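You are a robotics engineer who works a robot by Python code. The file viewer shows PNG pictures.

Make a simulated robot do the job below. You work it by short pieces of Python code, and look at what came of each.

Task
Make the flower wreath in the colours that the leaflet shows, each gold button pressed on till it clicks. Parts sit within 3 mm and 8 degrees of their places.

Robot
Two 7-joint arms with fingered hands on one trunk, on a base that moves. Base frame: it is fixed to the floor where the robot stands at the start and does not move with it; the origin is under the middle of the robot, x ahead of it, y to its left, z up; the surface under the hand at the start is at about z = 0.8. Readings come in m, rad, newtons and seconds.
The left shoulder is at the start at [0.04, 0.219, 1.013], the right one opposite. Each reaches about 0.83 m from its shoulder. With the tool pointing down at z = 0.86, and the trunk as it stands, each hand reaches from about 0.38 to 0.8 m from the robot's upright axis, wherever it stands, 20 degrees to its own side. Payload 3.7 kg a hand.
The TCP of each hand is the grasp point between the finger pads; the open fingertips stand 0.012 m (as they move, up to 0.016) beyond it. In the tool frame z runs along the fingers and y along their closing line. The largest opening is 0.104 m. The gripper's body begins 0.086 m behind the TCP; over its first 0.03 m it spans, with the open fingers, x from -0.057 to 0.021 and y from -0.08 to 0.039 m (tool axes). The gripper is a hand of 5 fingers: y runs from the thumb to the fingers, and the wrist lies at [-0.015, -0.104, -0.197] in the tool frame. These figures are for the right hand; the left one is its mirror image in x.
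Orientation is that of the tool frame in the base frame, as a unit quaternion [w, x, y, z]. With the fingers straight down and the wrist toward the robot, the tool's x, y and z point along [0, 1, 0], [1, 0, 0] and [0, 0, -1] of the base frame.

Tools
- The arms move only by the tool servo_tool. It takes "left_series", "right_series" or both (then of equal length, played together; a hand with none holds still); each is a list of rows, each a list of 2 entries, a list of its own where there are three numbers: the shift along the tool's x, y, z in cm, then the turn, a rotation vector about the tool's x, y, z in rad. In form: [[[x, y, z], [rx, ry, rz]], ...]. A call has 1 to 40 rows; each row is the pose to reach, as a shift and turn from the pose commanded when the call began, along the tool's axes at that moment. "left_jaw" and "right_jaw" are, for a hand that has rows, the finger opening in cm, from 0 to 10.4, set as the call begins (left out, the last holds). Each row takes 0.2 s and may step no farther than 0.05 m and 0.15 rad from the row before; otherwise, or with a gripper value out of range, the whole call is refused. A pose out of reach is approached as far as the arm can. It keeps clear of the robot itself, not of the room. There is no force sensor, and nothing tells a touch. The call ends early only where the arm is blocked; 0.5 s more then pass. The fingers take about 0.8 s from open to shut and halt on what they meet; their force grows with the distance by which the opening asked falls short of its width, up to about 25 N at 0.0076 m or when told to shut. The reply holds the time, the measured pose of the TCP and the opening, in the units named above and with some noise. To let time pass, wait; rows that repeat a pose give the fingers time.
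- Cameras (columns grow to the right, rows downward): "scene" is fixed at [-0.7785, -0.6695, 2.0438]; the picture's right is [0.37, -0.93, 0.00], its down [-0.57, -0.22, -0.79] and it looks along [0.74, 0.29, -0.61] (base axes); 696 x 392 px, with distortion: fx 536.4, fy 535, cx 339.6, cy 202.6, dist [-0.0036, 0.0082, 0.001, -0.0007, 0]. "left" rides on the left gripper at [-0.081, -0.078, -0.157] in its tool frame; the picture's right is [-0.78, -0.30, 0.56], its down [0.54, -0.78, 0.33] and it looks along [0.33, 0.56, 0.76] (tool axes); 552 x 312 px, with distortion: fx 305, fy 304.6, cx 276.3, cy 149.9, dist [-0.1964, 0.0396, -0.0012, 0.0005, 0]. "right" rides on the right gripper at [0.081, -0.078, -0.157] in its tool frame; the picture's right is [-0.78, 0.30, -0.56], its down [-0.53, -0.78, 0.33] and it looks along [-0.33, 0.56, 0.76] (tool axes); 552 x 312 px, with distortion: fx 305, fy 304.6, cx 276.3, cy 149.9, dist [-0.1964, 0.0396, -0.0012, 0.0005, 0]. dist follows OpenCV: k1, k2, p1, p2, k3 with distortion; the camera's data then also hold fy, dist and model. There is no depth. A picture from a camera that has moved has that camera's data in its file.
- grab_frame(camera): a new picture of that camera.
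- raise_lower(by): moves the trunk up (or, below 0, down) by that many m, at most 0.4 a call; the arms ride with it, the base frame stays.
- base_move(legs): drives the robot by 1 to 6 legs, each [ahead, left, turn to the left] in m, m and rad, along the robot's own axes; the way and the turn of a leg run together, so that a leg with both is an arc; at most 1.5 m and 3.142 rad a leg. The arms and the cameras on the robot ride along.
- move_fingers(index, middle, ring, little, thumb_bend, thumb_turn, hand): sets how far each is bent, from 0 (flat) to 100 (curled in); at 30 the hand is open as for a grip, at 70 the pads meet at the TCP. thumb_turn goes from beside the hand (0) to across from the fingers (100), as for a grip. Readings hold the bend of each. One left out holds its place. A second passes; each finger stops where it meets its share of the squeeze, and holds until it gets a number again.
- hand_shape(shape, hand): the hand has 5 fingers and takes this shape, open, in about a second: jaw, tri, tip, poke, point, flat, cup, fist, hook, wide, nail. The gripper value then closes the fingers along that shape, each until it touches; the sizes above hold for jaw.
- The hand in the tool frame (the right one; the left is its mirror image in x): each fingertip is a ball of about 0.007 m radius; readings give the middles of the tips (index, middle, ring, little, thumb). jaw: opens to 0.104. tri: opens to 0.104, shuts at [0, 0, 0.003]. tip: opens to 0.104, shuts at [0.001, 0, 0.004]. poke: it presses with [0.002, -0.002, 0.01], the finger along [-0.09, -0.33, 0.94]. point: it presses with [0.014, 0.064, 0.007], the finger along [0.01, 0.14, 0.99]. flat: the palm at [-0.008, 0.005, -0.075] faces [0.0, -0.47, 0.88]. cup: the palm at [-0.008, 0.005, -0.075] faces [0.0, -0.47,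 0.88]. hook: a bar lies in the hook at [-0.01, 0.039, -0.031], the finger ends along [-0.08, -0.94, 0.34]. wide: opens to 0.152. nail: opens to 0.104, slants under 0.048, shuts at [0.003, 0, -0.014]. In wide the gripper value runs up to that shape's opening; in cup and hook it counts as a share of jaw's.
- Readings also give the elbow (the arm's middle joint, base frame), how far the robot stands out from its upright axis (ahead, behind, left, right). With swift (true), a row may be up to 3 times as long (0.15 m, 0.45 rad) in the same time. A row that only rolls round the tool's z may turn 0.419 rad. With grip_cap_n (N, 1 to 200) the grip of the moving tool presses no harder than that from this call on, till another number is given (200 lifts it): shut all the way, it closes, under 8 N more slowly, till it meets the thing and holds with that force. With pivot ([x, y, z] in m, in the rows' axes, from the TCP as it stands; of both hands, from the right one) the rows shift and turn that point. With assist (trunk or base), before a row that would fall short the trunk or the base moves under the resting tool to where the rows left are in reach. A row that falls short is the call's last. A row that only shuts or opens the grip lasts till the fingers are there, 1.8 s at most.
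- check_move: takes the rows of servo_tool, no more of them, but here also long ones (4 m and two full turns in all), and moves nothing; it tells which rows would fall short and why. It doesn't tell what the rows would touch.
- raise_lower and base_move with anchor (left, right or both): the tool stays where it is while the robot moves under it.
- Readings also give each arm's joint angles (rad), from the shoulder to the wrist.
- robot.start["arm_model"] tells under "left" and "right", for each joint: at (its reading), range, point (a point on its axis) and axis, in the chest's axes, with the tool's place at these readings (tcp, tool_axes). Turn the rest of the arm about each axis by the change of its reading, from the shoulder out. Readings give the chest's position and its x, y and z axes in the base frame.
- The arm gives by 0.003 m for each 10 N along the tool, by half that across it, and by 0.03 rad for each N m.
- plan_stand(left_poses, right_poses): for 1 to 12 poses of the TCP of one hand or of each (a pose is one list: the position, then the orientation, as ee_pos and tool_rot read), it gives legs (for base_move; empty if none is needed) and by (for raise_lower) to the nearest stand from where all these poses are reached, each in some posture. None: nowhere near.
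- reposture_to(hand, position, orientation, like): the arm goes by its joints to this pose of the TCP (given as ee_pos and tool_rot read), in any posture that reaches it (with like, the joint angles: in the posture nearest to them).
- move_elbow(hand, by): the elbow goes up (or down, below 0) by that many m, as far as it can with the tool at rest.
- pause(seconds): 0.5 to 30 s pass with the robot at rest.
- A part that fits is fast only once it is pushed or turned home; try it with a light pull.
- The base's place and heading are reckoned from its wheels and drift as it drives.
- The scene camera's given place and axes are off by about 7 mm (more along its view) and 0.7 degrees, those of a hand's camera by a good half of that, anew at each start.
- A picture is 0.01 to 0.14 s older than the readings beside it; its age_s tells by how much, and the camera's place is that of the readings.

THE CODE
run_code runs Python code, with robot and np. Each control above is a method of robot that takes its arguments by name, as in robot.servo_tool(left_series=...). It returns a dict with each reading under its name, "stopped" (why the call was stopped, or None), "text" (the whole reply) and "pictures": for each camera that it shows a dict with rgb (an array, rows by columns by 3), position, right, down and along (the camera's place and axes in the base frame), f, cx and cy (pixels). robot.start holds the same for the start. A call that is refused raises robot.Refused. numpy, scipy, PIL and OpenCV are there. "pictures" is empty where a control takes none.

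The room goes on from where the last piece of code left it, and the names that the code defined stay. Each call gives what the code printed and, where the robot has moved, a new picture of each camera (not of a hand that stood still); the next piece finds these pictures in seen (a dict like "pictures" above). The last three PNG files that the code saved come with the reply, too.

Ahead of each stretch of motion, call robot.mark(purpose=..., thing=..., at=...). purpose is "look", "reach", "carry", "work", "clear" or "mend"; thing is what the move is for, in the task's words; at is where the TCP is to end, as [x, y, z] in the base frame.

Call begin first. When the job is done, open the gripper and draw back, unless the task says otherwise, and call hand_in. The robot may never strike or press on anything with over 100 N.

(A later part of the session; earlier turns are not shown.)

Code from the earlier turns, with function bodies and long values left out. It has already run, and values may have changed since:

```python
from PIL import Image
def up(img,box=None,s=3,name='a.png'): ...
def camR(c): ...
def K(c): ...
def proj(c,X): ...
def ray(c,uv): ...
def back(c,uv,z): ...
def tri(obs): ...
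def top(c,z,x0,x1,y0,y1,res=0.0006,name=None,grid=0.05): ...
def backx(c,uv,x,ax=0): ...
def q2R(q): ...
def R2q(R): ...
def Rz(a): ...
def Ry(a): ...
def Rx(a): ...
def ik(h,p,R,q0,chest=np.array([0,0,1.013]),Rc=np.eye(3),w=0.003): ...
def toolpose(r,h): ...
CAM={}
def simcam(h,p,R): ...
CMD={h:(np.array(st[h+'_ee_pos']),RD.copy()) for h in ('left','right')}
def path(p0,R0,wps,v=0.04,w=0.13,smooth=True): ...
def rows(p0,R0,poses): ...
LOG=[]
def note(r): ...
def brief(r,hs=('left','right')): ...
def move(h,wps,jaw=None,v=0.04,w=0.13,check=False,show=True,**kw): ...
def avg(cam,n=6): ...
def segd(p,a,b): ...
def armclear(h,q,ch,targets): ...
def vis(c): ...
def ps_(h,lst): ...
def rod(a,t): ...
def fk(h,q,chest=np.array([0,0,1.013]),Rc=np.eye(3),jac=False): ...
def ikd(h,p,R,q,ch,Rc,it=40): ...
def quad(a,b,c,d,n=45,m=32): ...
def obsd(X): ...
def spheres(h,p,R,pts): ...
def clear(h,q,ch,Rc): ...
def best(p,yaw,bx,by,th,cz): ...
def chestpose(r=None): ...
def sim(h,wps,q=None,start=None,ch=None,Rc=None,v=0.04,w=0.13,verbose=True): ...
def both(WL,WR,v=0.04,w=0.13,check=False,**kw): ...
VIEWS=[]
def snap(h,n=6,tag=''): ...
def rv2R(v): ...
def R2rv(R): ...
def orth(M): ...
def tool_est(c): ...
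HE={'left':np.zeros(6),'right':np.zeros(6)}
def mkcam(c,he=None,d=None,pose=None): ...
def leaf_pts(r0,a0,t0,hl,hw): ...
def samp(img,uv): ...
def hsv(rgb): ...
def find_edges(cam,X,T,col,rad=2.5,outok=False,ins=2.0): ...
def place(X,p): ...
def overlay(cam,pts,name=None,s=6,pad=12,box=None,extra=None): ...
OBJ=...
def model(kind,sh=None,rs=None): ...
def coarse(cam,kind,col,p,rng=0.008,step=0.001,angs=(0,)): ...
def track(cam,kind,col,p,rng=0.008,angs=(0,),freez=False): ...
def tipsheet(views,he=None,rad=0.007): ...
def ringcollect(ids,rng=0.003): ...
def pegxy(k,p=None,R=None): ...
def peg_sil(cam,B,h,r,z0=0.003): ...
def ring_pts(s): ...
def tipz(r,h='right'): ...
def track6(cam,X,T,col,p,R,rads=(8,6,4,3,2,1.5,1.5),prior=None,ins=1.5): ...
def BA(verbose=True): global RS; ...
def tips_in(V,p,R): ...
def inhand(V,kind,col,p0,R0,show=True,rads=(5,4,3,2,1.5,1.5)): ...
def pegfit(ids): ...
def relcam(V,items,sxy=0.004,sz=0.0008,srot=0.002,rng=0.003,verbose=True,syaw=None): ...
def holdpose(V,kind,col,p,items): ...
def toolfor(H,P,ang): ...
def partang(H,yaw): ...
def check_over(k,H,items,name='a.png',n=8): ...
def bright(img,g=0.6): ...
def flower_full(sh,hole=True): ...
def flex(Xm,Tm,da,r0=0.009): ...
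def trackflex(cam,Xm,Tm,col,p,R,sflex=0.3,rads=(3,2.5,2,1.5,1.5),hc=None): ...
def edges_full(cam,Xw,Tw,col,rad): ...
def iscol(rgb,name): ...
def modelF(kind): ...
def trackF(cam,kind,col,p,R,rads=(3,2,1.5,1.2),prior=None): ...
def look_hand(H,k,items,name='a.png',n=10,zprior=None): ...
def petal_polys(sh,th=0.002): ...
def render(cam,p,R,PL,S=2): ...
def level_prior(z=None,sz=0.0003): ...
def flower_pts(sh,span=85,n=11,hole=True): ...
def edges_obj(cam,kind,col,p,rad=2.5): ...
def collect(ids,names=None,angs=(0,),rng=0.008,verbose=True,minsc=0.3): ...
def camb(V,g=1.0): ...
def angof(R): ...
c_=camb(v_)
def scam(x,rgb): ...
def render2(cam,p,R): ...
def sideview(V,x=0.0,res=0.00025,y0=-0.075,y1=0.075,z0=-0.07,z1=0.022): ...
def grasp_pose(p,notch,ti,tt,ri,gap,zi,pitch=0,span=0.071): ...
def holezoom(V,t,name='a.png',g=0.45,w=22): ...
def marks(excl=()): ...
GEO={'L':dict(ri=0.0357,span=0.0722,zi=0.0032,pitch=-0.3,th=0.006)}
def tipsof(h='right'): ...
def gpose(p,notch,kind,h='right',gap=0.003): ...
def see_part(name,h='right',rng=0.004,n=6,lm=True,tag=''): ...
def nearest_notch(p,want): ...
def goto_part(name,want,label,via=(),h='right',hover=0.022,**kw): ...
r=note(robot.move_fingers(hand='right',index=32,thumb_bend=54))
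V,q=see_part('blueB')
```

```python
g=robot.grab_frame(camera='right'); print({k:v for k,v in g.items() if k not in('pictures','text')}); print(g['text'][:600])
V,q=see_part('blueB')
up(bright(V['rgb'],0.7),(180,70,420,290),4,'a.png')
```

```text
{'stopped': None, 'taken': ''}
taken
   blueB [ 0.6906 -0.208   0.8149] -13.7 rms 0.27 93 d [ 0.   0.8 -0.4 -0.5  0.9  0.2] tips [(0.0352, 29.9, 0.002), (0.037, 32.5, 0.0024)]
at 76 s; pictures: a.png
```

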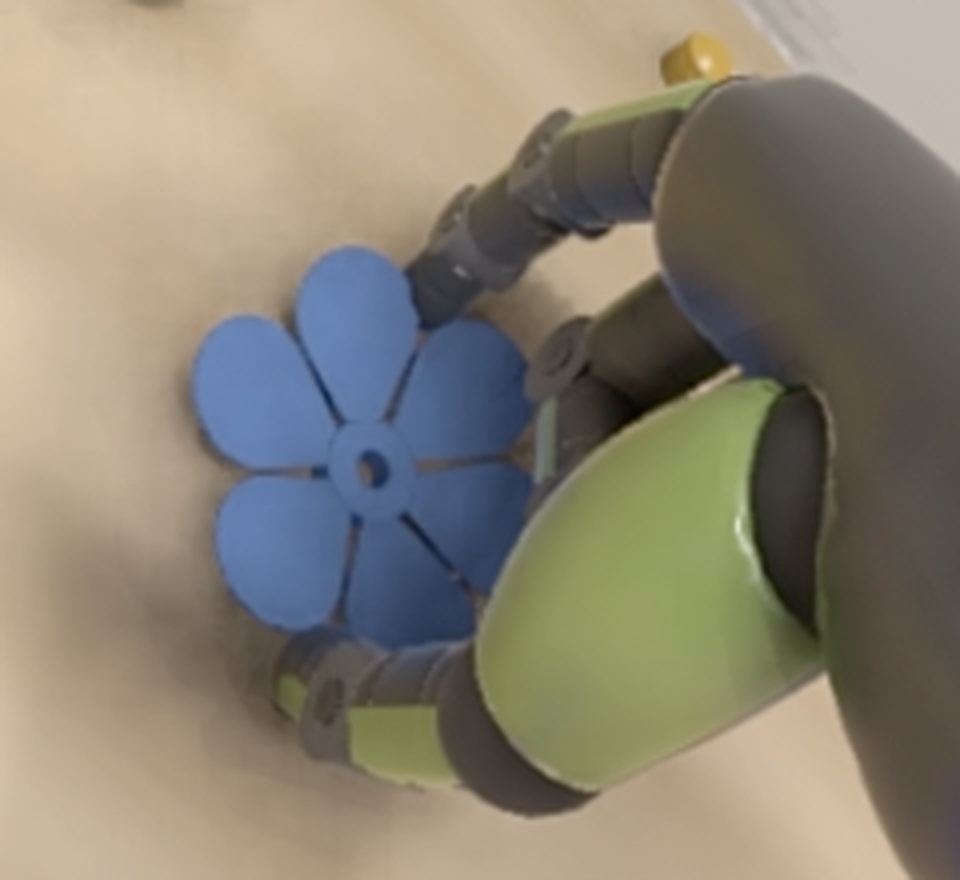

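```python
r=note(robot.move_fingers(hand='right',index=32)); brief(r,('right',))
print(r['right_bend'],r['right_fingertips'][0],r['right_fingertips'][4])
V,q=see_part('blueB')
up(bright(V['rgb'],0.7),(180,70,420,290),4,'a.png')
```

```text
t 77.0 stopped None base [-0.0015, 0.001, 0.003] chest [0.001, 0.0014, 1.1618]
  right [ 0.6821 -0.2142  0.8208] err mm [0.  0.7 0.2] rot err [-0.002  0.004  0.005] w 0.0576 elbow [0.3113, -0.3508, 1.0566] q [1.187, 0.496, -1.279, 0.939, 1.089, -0.819, 0.25]
[42.0, 100.0, 100.0, 99.0, 52.0, 100.0] [0.0056, 0.0445, 0.0041] [0.0004, -0.0288, 0.0024]
   blueB [ 0.6895 -0.2082  0.8149] -13.7 rms 0.27 95 d [-0.1  0.7 -0.3 -0.5  0.9  0.2] tips [(0.0363, 28.8, 0.0015), (0.0372, 32.9, 0.003)]
at 77 s; pictures: scene, a.png
```

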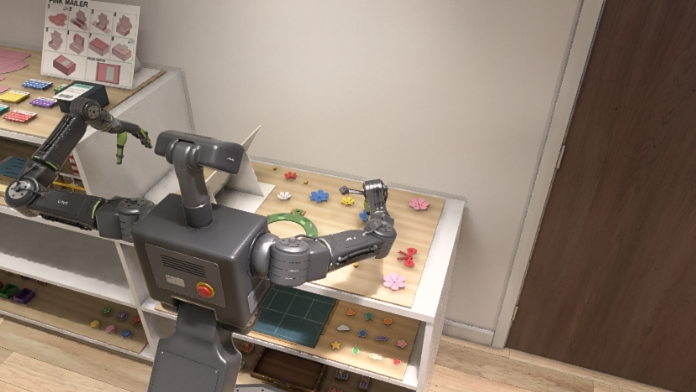

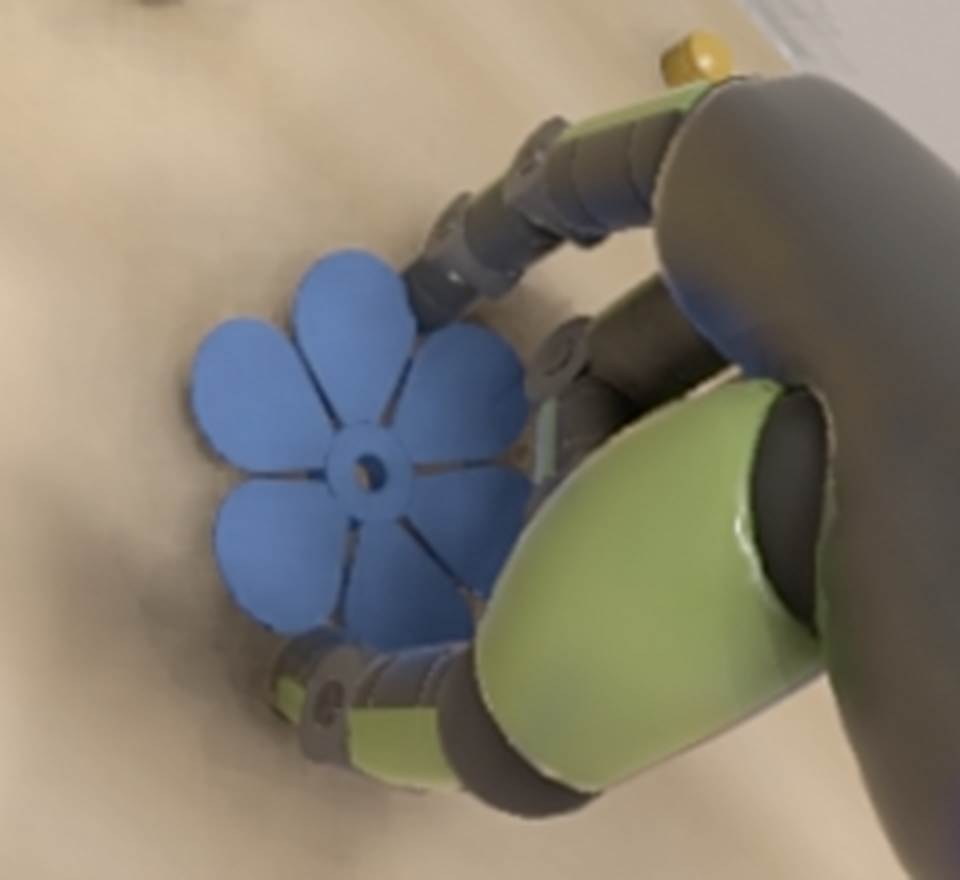

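```python
import linecache
ks=[k for k in linecache.cache if not k.endswith('.py') or 'piece' in k or 'code' in k.split('/')[-1]]
print(ks[-70:])
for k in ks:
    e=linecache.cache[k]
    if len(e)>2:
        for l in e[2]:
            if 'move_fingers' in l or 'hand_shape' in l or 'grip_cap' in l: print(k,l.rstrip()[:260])
```

```text
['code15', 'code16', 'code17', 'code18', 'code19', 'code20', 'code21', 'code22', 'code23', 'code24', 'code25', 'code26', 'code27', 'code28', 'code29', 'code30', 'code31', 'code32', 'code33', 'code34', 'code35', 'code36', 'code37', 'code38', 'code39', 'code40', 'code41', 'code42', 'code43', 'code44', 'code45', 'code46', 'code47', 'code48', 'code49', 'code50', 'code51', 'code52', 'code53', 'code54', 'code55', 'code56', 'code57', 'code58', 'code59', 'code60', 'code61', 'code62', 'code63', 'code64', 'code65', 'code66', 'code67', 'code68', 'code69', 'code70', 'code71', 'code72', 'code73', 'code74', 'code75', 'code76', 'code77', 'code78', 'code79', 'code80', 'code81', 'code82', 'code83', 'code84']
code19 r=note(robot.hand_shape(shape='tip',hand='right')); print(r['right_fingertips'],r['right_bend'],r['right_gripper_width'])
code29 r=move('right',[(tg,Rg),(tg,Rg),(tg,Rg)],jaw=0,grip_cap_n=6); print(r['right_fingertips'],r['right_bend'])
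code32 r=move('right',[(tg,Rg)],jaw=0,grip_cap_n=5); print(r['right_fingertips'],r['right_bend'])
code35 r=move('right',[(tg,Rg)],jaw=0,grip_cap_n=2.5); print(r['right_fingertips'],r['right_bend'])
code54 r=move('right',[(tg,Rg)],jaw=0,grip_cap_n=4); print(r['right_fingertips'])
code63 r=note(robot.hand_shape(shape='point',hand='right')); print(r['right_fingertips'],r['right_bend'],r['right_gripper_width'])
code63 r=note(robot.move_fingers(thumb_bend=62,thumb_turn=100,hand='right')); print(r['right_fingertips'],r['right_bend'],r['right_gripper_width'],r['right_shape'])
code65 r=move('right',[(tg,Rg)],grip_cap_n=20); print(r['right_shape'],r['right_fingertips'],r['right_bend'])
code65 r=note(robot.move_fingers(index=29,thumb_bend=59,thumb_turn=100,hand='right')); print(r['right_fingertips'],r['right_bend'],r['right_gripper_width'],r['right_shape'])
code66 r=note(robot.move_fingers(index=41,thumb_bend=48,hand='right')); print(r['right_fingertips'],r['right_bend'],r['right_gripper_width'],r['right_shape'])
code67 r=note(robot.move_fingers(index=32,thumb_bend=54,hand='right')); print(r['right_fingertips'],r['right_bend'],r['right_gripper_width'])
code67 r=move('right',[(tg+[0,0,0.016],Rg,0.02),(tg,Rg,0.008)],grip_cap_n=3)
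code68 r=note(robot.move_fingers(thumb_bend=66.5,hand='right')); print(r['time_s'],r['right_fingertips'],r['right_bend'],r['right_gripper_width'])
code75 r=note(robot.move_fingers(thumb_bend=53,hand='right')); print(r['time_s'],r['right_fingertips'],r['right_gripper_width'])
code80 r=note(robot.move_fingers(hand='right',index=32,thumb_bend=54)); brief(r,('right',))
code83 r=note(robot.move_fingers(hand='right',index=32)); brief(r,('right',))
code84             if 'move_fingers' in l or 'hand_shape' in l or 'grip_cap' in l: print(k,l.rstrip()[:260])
at 77 s; pictures: none, as the robot has not moved
```

```python
r=note(robot.move_fingers(hand='right',index=30)); brief(r,('right',))
print(r['right_bend'],r['right_fingertips'][0],r['right_fingertips'][4])
V,q=see_part('blueB')
up(bright(V['rgb'],0.7),(180,70,420,290),4,'a.png')
```

```text
t 78.0 stopped None base [-0.0015, 0.001, 0.003] chest [0.0011, 0.0015, 1.1618]
  right [ 0.6823 -0.2138  0.8209] err mm [0.2 1.1 0.3] rot err [-0.002  0.004  0.005] w 0.0576 elbow [0.3113, -0.3508, 1.0566] q [1.187, 0.496, -1.279, 0.939, 1.089, -0.819, 0.25]
[42.0, 100.0, 100.0, 99.0, 51.0, 100.0] [0.0053, 0.0431, 0.0043] [0.0004, -0.0288, 0.0024]
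   blueB [ 0.6895 -0.2086  0.8149] -13.9 rms 0.24 93 d [ 0.1  0.8 -0.4 -0.5  0.8  0.2] tips [(0.0352, 29.5, 0.0013), (0.0369, 32.3, 0.0031)]
at 78 s; pictures: scene, a.png
```

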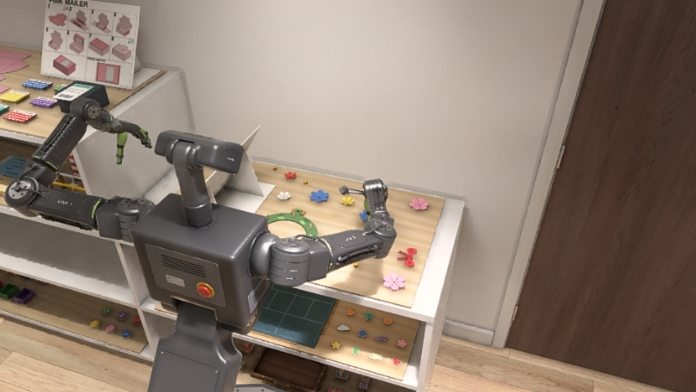

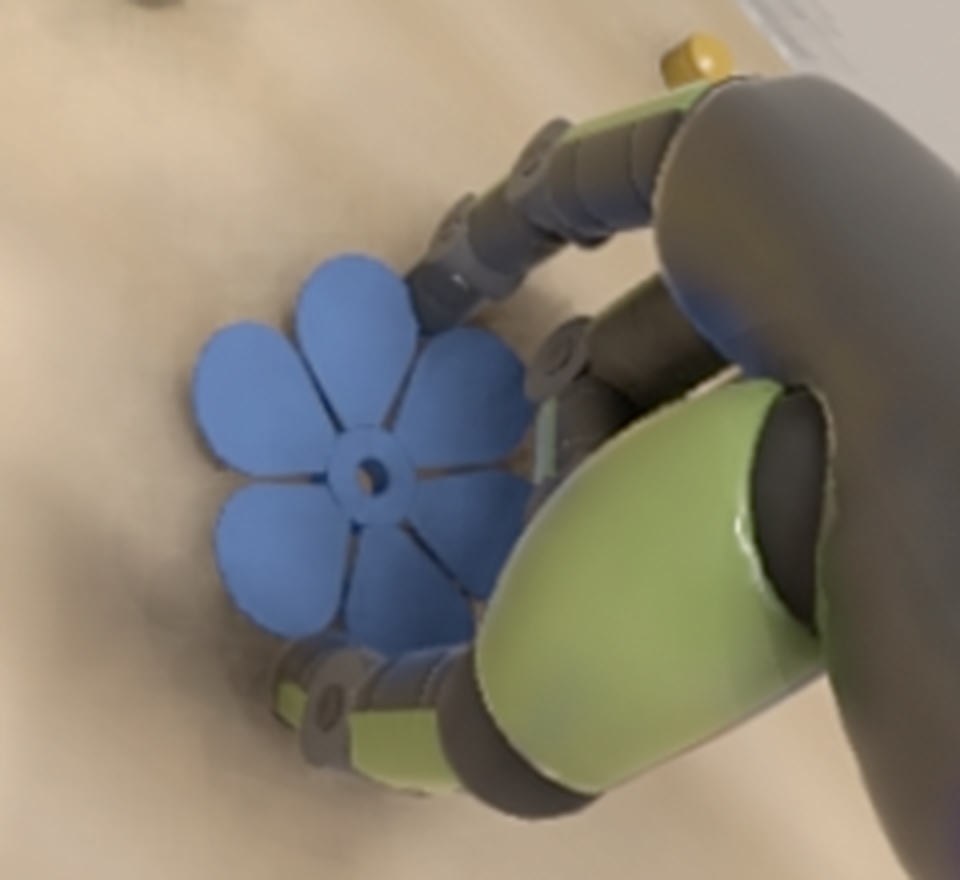

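```python
p,R=CMD['right']
r=move('right',[(p,R),(p,R)],grip_cap_n=20)
print(r['right_bend'],r['right_fingertips'][0],r['right_fingertips'][4])
V,q=see_part('blueB')
up(bright(V['rgb'],0.7),(180,70,420,290),4,'a.png')
```

```text
t 79.2 stopped None base [-0.0015, 0.001, 0.003] chest [0.001, 0.0013, 1.1617]
  right [ 0.6821 -0.2144  0.8202] err mm [ 0.   0.5 -0.4] rot err [-0.004  0.002  0.005] w 0.0588 elbow [0.3081, -0.3538, 1.06] q [1.185, 0.497, -1.279, 0.941, 1.087, -0.815, 0.25]
[36.0, 100.0, 100.0, 99.0, 56.0, 100.0] [0.0057, 0.0499, 0.0052] [0.001, -0.0233, 0.0019]
   blueB [ 0.6858 -0.2101  0.8149] -13.8 rms 0.39 75 d [ 0.3  1.  -0.2 -0.4  0.8  0.2] tips [(0.0458, 29.9, 0.0003), (0.0275, 32.0, 0.0034)]
at 80 s; pictures: scene, right, a.png
```

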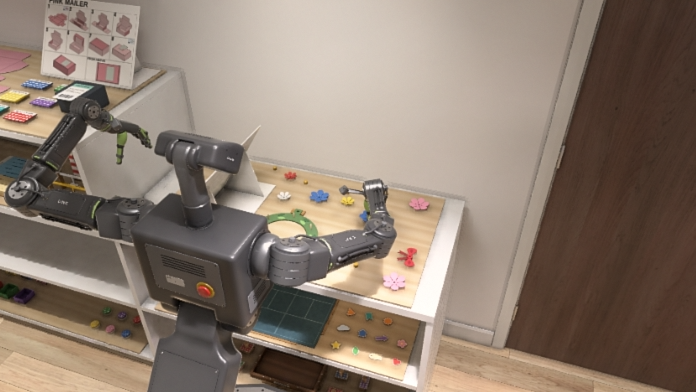

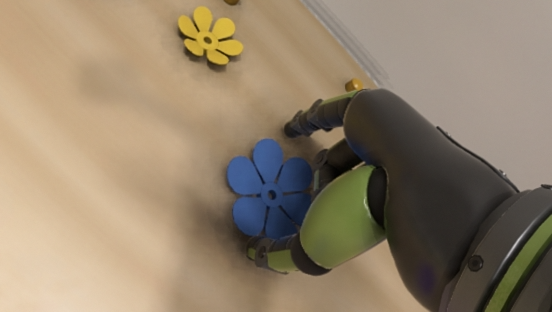

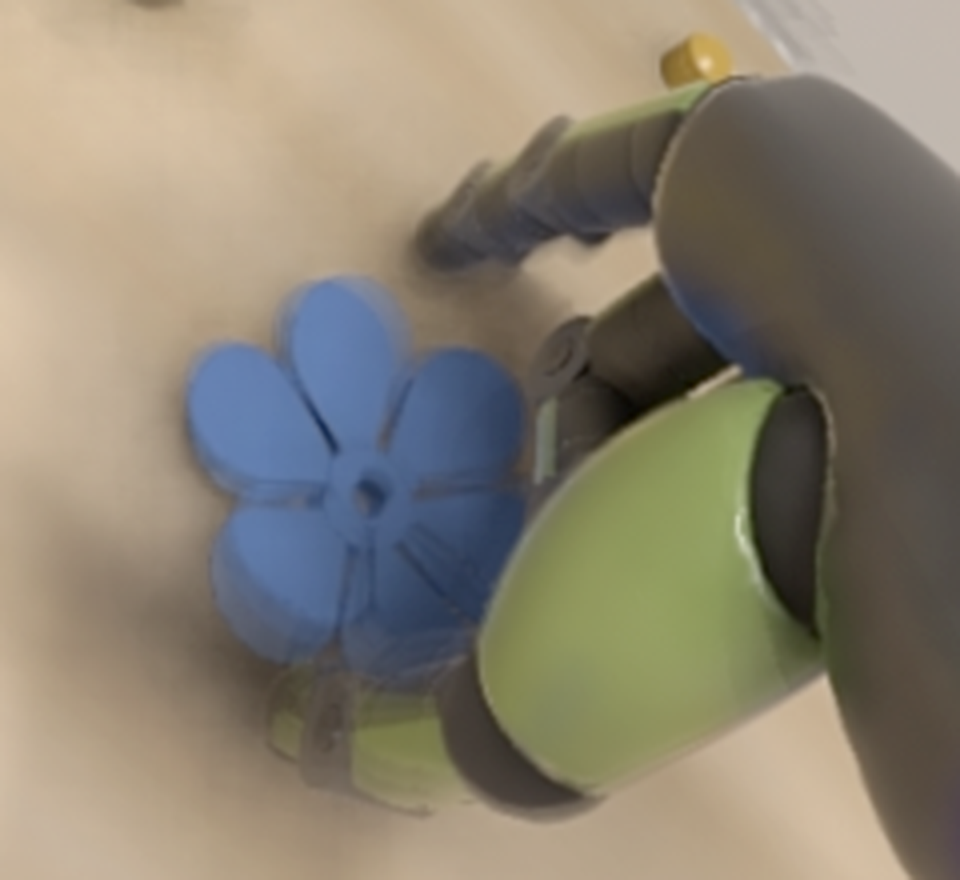

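```python
ims=[]
for i in range(3):
    g=robot.grab_frame(camera='right'); ims.append(g['pictures']['right']['rgb'])
    print({k:v for k,v in g['pictures']['right'].items() if k in('age_s',)})
Image.fromarray(np.hstack([np.array(Image.fromarray(bright(a,0.7)).crop((200,90,380,290)).resize((540,600),Image.LANCZOS)) for a in ims])).save('b.png')
V,q=see_part('blueB')
print(q['R'][:,2],q['p'])
up(bright(V['rgb'],0.7),(180,70,420,290),4,'a.png')
```

```text
{'age_s': 0.014}
{'age_s': 0.014}
{'age_s': 0.014}
   blueB [ 0.6858 -0.2102  0.8149] -13.9 rms 0.2 98 d [ 0.3  1.1 -0.2 -0.3  0.8  0.2] tips [(0.0458, 30.0, 0.0003), (0.0275, 31.8, 0.0034)]
[ 0.00016239 -0.00006021  0.99999999] [ 0.6858226  -0.2101965   0.81488335]
at 80 s; pictures: b.png, a.png
```

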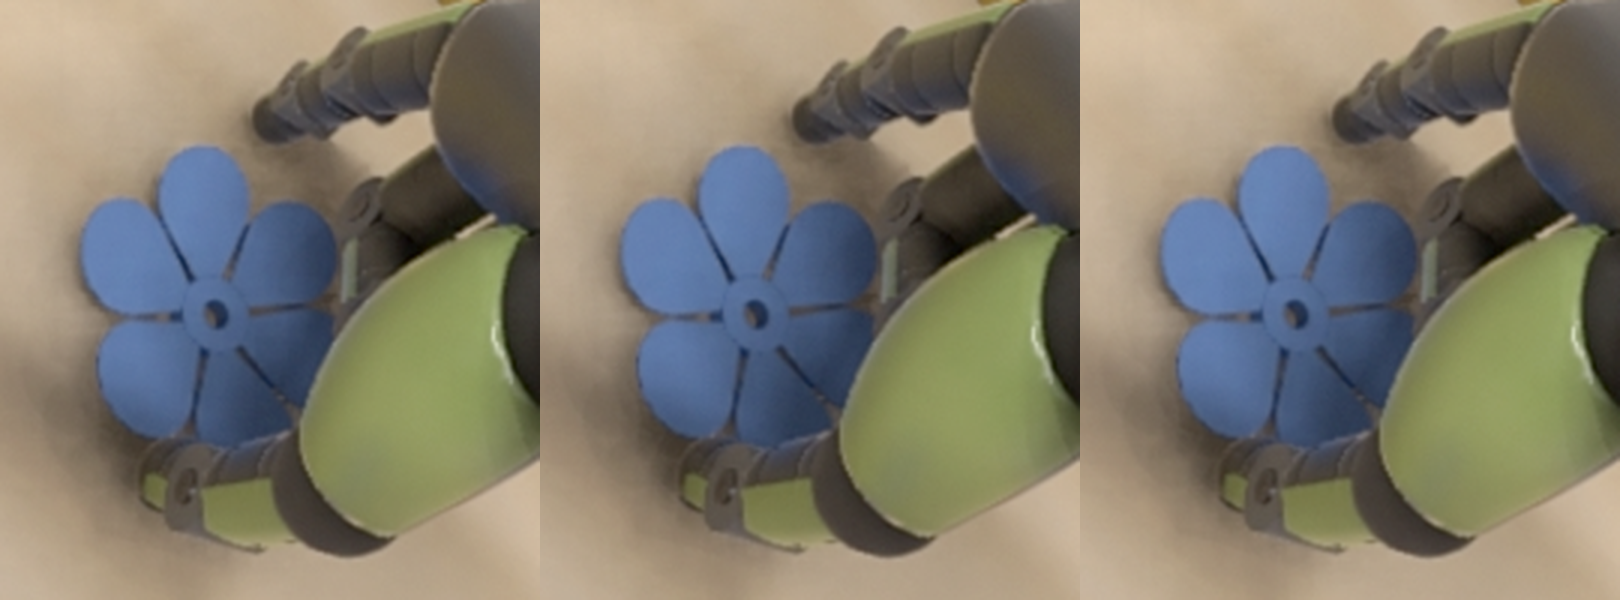

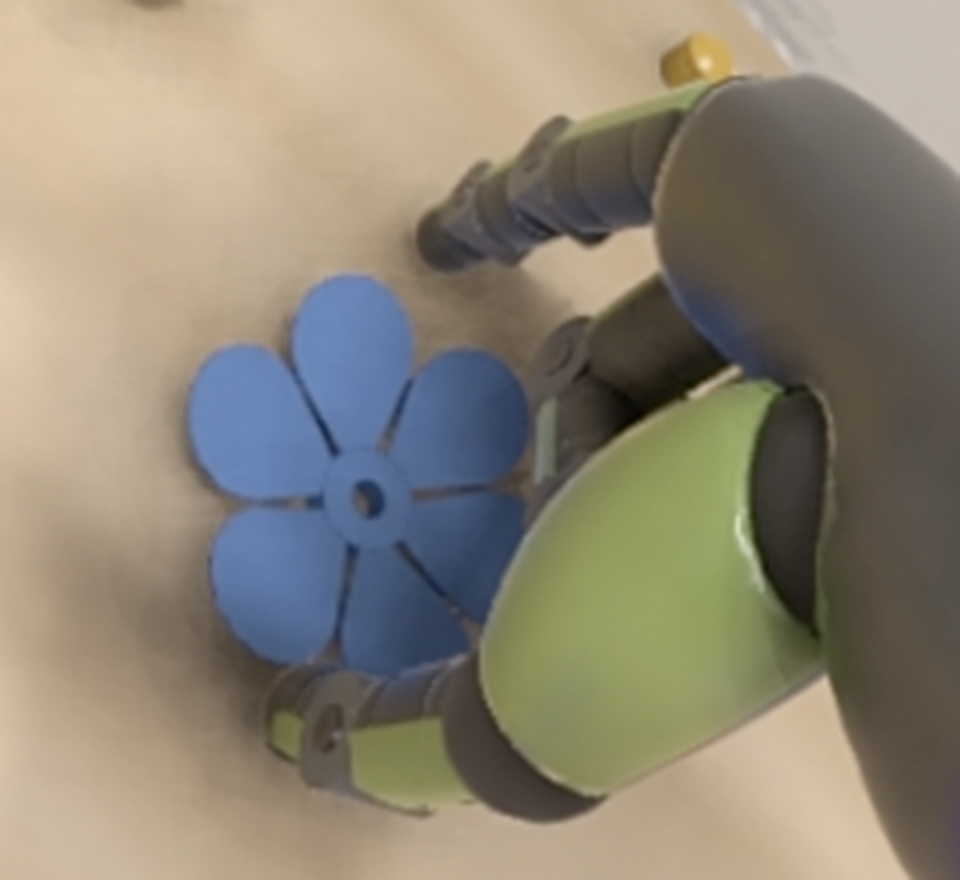

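```python
NOM={'L':(np.array([0.006,0.0564,0.0035]),np.array([0.0003,-0.0155,0.0022]))}
def gpose(p,notch,kind,h='right',gap=0.003):
    ti,tt=NOM[kind]; g=GEO[kind]
    return grasp_pose(p,notch,ti,tt,g['ri'],gap,g['zi'],g['pitch'],g['span'])
p=OBJ['blueB'][2]; tg,Rg=gpose(p,nearest_notch(p,15),'L',gap=0.002)
off=camb(V)['tool'][0]-V['T'][0]; off[2]=0
print(tg,off,CMD['right'][0],np.degrees(R2rv(CMD['right'][1].T@Rg)))
robot.mark(purpose='reach',thing='large blue flower',at=tg.tolist())
r=move('right',[(tg-off,Rg,0.008)],grip_cap_n=8); print(r['right_bend'],r['right_fingertips'][0],r['right_fingertips'][4])
V,q=see_part('blueB')
up(bright(V['rgb'],0.7),(180,70,420,290),4,'a.png')
```

```text
Traceback (most recent call last):
  File "code88", line 6, in <module>
    off=camb(V)['tool'][0]-V['T'][0]; off[2]=0
        ~~~~^^^
  File "code52", line 4, in camb
    c=mkcam(V,d=V.get('d'));
  File "code21", line 27, in mkcam
    M=NOM[h][1]@rv2R(he[3:]).T@R.T
      ~~~^^^
KeyError: 'right'
at 80 s; pictures: none, as the robot has not moved
```

```python
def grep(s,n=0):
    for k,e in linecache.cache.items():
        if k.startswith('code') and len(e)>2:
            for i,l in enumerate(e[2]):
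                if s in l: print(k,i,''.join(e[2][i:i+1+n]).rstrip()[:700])
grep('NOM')
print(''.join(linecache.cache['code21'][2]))
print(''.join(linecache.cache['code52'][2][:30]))
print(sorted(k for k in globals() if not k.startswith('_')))
```

```text
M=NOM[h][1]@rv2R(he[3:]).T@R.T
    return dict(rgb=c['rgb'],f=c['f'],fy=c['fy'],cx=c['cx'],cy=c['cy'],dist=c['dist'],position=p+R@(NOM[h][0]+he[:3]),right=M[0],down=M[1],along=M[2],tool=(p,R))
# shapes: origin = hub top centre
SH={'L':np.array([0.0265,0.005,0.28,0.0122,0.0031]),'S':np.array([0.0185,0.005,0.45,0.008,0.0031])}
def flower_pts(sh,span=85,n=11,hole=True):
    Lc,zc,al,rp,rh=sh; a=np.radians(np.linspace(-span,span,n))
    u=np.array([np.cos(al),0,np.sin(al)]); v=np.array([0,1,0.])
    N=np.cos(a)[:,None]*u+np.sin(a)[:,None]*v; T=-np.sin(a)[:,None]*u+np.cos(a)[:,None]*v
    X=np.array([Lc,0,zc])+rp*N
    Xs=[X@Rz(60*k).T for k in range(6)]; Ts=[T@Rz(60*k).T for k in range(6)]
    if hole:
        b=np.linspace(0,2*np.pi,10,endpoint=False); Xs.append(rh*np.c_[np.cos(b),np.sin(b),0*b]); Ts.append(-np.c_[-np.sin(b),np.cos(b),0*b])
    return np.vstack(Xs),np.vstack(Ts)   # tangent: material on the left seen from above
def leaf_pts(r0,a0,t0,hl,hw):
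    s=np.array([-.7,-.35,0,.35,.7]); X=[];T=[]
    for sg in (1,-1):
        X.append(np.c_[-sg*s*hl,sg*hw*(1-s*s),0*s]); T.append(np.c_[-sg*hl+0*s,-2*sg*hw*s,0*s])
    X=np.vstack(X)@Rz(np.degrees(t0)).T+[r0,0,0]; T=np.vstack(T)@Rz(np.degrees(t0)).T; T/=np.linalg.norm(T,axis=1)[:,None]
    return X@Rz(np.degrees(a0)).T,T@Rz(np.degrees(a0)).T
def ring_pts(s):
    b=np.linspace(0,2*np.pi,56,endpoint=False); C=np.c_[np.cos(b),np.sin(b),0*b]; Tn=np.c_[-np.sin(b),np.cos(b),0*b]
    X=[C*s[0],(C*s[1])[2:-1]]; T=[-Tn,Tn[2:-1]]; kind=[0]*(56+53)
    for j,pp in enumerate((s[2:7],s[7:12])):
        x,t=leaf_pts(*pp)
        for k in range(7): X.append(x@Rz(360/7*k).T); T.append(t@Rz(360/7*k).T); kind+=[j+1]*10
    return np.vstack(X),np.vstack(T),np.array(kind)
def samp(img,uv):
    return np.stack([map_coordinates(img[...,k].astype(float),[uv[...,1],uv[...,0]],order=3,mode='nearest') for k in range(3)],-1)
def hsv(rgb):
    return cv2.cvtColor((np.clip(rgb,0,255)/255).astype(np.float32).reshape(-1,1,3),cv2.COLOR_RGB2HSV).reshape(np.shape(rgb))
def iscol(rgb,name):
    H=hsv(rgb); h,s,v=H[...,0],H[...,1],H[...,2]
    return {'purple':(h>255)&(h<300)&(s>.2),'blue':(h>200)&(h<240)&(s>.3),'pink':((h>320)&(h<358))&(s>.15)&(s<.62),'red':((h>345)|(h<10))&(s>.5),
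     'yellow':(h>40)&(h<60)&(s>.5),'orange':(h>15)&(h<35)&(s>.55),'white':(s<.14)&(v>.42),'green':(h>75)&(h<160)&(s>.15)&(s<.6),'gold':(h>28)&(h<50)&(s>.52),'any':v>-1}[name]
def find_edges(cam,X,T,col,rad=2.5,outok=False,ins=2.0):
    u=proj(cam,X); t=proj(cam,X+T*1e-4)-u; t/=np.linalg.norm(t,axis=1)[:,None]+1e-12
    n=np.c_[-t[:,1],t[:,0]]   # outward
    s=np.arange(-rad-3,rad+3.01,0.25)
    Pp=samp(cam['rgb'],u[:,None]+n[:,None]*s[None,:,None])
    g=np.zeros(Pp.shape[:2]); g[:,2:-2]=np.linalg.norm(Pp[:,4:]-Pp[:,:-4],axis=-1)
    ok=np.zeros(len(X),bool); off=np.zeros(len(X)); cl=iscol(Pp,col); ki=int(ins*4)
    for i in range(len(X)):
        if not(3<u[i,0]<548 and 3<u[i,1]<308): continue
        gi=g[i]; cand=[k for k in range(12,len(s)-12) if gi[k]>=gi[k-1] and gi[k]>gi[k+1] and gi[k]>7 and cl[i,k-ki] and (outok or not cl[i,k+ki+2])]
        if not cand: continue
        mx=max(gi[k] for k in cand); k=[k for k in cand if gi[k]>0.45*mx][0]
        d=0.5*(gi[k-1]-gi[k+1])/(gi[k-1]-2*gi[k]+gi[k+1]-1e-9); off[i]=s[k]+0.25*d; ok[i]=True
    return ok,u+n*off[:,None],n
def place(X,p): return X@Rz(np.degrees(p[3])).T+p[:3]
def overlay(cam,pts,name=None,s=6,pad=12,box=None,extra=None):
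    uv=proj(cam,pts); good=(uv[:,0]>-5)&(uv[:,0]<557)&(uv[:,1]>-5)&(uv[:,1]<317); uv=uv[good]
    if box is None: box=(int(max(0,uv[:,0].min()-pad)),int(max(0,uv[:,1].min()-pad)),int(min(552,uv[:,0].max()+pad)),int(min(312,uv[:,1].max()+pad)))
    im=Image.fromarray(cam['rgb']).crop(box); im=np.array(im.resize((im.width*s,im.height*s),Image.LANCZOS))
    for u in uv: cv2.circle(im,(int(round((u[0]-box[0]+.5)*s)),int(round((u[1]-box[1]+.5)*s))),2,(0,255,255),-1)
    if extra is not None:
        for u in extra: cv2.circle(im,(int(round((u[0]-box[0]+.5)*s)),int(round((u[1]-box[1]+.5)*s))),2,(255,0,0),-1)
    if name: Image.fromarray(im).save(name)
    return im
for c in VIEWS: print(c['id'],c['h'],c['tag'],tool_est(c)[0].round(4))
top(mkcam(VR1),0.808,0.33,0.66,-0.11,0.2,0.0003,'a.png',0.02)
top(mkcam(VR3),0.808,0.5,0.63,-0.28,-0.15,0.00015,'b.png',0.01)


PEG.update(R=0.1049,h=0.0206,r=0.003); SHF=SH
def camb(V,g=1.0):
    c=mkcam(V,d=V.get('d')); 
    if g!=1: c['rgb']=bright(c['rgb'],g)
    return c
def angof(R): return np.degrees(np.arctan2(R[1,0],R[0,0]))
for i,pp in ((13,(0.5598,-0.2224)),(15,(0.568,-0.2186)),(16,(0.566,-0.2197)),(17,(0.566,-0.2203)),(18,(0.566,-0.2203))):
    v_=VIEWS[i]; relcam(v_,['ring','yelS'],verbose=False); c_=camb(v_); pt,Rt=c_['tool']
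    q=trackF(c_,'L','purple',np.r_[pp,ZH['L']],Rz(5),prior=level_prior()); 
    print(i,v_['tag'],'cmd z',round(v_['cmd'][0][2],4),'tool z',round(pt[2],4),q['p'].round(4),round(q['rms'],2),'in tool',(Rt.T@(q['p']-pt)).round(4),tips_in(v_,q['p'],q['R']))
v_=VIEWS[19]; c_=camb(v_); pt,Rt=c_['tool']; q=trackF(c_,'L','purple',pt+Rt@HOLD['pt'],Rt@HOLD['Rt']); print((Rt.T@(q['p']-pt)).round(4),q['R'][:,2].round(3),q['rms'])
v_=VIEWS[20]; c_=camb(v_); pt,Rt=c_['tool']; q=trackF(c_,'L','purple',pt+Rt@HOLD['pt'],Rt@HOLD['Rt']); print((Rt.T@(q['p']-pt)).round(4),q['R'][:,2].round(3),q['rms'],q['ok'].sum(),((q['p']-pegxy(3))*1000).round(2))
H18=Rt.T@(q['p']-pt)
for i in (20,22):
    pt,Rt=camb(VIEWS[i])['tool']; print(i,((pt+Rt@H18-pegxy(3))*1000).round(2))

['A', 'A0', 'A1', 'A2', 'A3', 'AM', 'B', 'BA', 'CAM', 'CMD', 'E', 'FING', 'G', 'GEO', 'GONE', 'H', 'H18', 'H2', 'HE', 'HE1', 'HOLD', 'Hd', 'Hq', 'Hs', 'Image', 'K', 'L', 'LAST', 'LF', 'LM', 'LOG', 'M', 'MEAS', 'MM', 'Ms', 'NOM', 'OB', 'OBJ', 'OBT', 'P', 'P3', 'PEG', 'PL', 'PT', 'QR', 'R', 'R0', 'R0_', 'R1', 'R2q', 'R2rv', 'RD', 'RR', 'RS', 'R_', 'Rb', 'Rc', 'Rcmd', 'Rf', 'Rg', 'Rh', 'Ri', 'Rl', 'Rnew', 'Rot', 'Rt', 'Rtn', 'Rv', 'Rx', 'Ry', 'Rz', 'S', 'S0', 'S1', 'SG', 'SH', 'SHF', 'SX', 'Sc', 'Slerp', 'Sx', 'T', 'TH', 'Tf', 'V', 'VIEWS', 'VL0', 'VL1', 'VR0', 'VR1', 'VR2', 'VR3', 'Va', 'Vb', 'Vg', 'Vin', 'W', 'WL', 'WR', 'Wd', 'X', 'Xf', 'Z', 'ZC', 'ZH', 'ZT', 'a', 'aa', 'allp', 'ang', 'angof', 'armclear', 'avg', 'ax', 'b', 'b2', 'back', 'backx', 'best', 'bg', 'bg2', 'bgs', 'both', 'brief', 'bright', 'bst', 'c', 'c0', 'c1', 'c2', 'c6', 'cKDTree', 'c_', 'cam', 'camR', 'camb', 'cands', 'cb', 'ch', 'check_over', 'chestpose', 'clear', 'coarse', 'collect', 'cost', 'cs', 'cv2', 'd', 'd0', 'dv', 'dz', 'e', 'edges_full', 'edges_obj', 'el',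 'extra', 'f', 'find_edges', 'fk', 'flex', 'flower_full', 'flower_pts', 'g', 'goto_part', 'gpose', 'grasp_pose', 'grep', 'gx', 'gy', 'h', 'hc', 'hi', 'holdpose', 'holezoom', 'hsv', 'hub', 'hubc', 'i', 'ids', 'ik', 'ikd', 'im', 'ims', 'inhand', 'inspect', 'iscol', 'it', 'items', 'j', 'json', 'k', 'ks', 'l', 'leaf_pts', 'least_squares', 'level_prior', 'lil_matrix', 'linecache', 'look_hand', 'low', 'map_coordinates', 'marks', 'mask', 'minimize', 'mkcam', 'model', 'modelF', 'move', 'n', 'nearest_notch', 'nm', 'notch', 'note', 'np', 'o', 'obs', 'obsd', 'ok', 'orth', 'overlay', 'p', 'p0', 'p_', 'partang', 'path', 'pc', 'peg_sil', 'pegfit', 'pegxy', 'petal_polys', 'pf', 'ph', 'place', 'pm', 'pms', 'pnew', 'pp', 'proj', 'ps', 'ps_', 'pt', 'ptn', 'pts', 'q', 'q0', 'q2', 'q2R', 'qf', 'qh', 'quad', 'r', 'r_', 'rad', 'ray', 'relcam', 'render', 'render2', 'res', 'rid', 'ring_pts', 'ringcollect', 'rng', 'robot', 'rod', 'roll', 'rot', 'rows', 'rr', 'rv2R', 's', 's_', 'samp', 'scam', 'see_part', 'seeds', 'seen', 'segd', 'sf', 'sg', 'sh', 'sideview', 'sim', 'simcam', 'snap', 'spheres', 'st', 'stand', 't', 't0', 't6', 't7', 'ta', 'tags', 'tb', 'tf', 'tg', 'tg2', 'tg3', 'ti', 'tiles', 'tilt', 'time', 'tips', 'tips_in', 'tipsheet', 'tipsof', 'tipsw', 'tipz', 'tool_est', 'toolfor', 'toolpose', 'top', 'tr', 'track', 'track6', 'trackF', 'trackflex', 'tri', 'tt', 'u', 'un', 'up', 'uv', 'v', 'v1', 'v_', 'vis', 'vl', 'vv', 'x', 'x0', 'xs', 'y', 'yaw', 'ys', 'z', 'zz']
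at 80 s; pictures: none, as the robot has not moved
```

```python
GT=NOM; 
n0=[c['id'] for c in VIEWS if c['tag']=='early'][0]
Ms=[camR(c)@c['meas'][1] for c in VIEWS[:n0] if c['h']=='right']+[CAM['right'][1]]
Sx=np.diag([-1,1,1.])
Ms+=[Sx@(camR(c)@c['meas'][1])@Sx for c in VIEWS[:n0] if c['h']=='left']+[Sx@CAM['left'][1]@Sx]
M=orth(np.mean(Ms,0))
NOM={'right':(np.array([0.081,-0.078,-0.157]),M),'left':(np.array([-0.081,-0.078,-0.157]),Sx@M@Sx)}
Mc=np.array([c_['right'],c_['down'],c_['along']])@c_['tool'][1]@rv2R(HE['right'][3:]); print(np.abs(Mc-M).max())
def gpose(p,notch,kind,h='right',gap=0.003):
    ti,tt=GT[kind]; g=GEO[kind]
    return grasp_pose(p,notch,ti,tt,g['ri'],gap,g['zi'],g['pitch'],g['span'])
V,q=see_part('blueB')
p=OBJ['blueB'][2]; tg,Rg=gpose(p,nearest_notch(p,15),'L',gap=0.002)
off=camb(V)['tool'][0]-V['T'][0]; off[2]=0
print(tg,off,CMD['right'][0],np.degrees(R2rv(CMD['right'][1].T@Rg)))
print(robot.check_move(right_series=[[[0,0,0],[0,0,0]]]))
```

```text
8.881784197001252e-16
   blueB [ 0.6858 -0.2102  0.8149] -13.9 rms 0.2 98 d [ 0.3  1.1 -0.2 -0.3  0.8  0.2] tips [(0.0458, 30.0, 0.0003), (0.0275, 31.8, 0.0034)]
[ 0.66797471 -0.21696171  0.82130108] [0.00028856 0.00107079 0.        ] [ 0.68208261 -0.2149117   0.82055397] [-0.         -0.00687713  1.3134235 ]
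{'stopped': None, 'text': 'every row is in reach\nright fingertips at the last pose, as now bent (base frame): [[0.737, -0.196, 0.818], [0.676, -0.226, 0.878], [0.677, -0.242, 0.884], [0.681, -0.254, 0.886], [0.649, -0.223, 0.817]]', 'every row is in reach': '', 'right fingertips at the last pose, as now bent (base frame)': [[0.737, -0.196, 0.818], [0.676, -0.226, 0.878], [0.677, -0.242, 0.884], [0.681, -0.254, 0.886], [0.649, -0.223, 0.817]], 'pictures': {}}
at 80 s; pictures: scene
```

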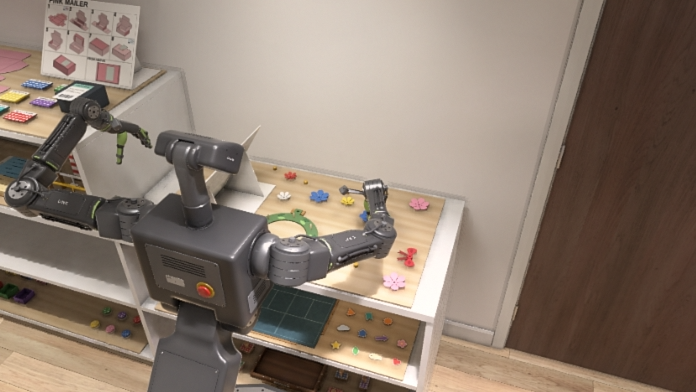

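```python
robot.mark(purpose='reach',thing='large blue flower',at=tg.tolist())
r=move('right',[(tg-off,Rg,0.008)],grip_cap_n=8); print(r['right_bend'],r['right_fingertips'][0],r['right_fingertips'][4])
V,q=see_part('blueB')
ti_=tips_in(V,q['p'],q['R'])
if 0.0355<ti_[0][0]<0.042 and abs(ti_[0][1]-30)<4 and 0.0015<ti_[0][2]<0.0055:
    r=note(robot.move_fingers(hand='right',index=32,thumb_bend=66)); print(r['time_s'],r['right_bend'],r['right_fingertips'][0],r['right_fingertips'][4])
    V=snap('right',6,'blueB grip'); relcam(V,marks(['blueB']),verbose=False); cam=camb(V)
    p=OBJ['blueB'][2]; t=track(cam,'L','blue',p,0.005,angs=(-4,0,4)); q=trackF(cam,'L','blue',t['p'][:3],Rz(np.degrees(t['p'][3])))
    pt,Rt=cam['tool']; print(q['p'].round(4),q['R'][:,2].round(3),round(angof(q['R']),1),q['rms'],'in tool',(Rt.T@(q['p']-pt)).round(4),tips_in(V,q['p'],q['R']))
up(bright(V['rgb'],0.7),(180,70,420,290),4,'a.png')
```

```text
t 80.7 stopped None base [-0.0015, 0.001, 0.003] chest [0.0013, 0.0013, 1.162]
  right [ 0.6678 -0.2182  0.8208] err mm [ 0.1 -0.2 -0.5] rot err [-0.003 -0.004  0.003] w 0.0775 elbow [0.2989, -0.3687, 1.0626] q [1.183, 0.562, -1.325, 1.065, 1.038, -0.82, 0.379]
[32.0, 100.0, 100.0, 99.0, 46.0, 100.0] [0.0067, 0.0535, 0.0042] [-0.0038, -0.0374, 0.0035]
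   blueB [ 0.683  -0.2114  0.8149] -13.9 rms 0.23 101 d [ 0.3  0.4 -0.5 -0.5  0.9  0. ] tips [(0.0375, 30.7, 0.0024), (0.054, 33.2, 0.0025)]
82.2 [33.0, 100.0, 100.0, 99.0, 67.0, 100.0] [0.0059, 0.0534, 0.0056] [0.001, -0.0084, 0.0008]
[ 0.6725 -0.208   0.8232] [ 0.117 -0.062  0.991] -11.4 0.5518498156931071 in tool [ 0.0084  0.0061 -0.0023] [(0.0477, 19.3, -0.0021), (0.0165, 52.5, -0.0036)]
at 83 s; pictures: scene, right, a.png
```

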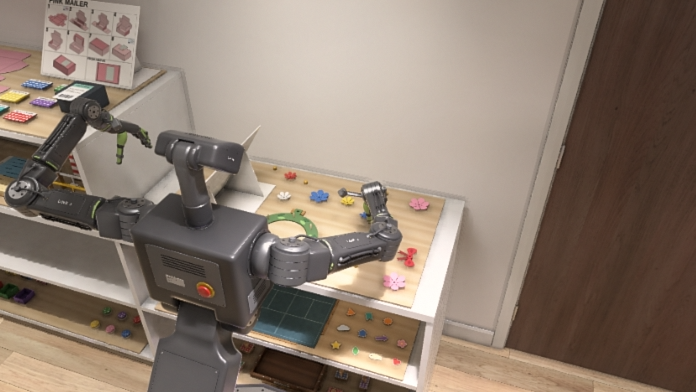

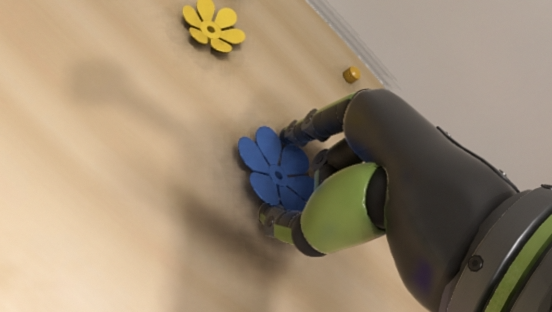

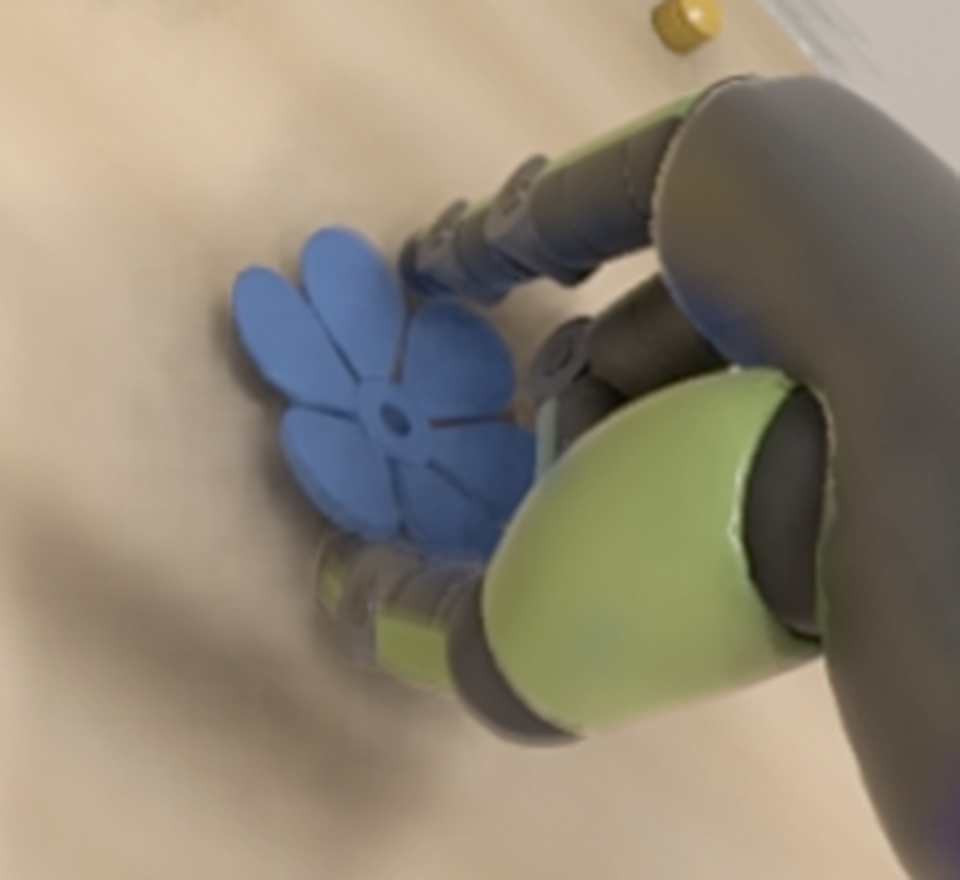

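```python
def tipsnow(h='right'):
    c=robot.check_move(**{h+'_series':[[[0,0,0],[0,0,0]]]}); k=[k for k in c if 'fingertips' in k][0]
    p,R=CMD[h]; return ((np.array(c[k])-p)@R)
print(tipsnow().round(4))
V=snap('right',6,'blueB grip'); relcam(V,marks(['blueB']),verbose=False); cam=camb(V); pt,Rt=cam['tool']
bst=None
for rx in (-20,-10,0,10,20):
  for ry in (0,10,20,30):
    R0=Rz(15)@Ry(ry)@Rx(rx)@Rz(-29); u=np.array([278.7,175.]); 
    for z in (0.817,0.821):
        p0=back(cam,u,z); q=trackF(cam,'L','blue',np.ravel(p0),R0,rads=(5,3,2,1.5,1.2))
        if q and (bst is None or q['ok'].sum()/(0.3+q['rms'])>bst['ok'].sum()/(0.3+bst['rms'])): bst=q
q=bst; print(q['p'].round(4),q['R'][:,2].round(3),round(angof(q['R']),1),q['rms'],q['ok'].sum(),'in tool',(Rt.T@(q['p']-pt)).round(4),(Rt.T@q['R'][:,2]).round(3))
T=tipsnow()[[0,4]]@Rt.T+pt; print((T-q['p'])@q['R'])
a=overlay(camb(V,0.7),np.vstack([modelF('L')[0]@q['R'].T+q['p'],T]),'a.png',5,box=(200,90,380,270))
```

```text
[[ 0.0058  0.0515  0.0046]
 [-0.0094 -0.0085 -0.0567]
 [-0.0253 -0.0107 -0.0628]
 [-0.0378 -0.0092 -0.0647]
 [ 0.0002 -0.0109  0.0022]]
[ 0.6853 -0.2104  0.8174] [0.317 0.067 0.946] -16.0 0.30752875049717365 94 in tool [0.0035 0.0181 0.0036] [-0.001  0.329 -0.944]
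[[ 0.02752637  0.01620647  0.01003934]
 [-0.02348184 -0.01525082 -0.00830736]]
at 83 s; pictures: scene, a.png
```

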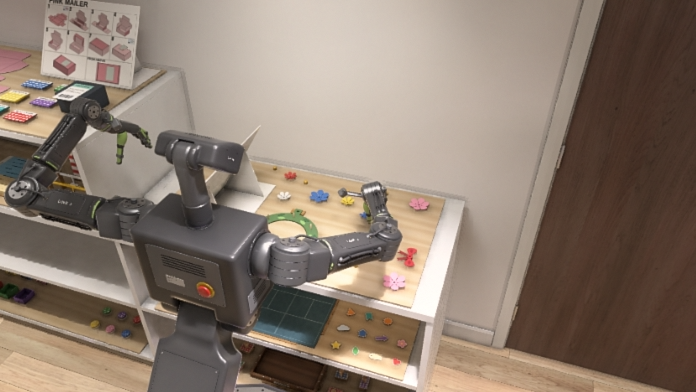

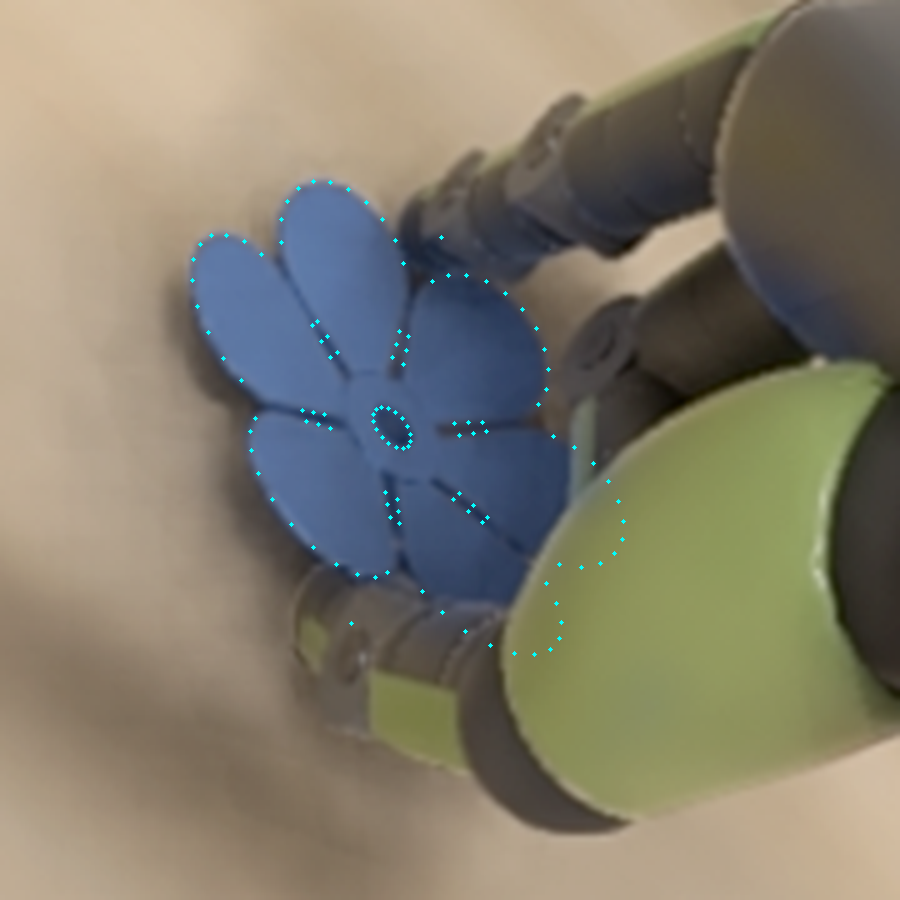

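```python
ids=[38,39,42,56,59,62]
ims=[sideview(VIEWS[i],x=0.009,res=0.00022,y0=-0.065,y1=0.08,z0=-0.065,z1=0.018) for i in ids]
Image.fromarray(np.vstack([np.hstack(ims[:2]),np.hstack(ims[2:4]),np.hstack(ims[4:])])).save('a.png')
```

```text
at 83 s; pictures: a.png
```

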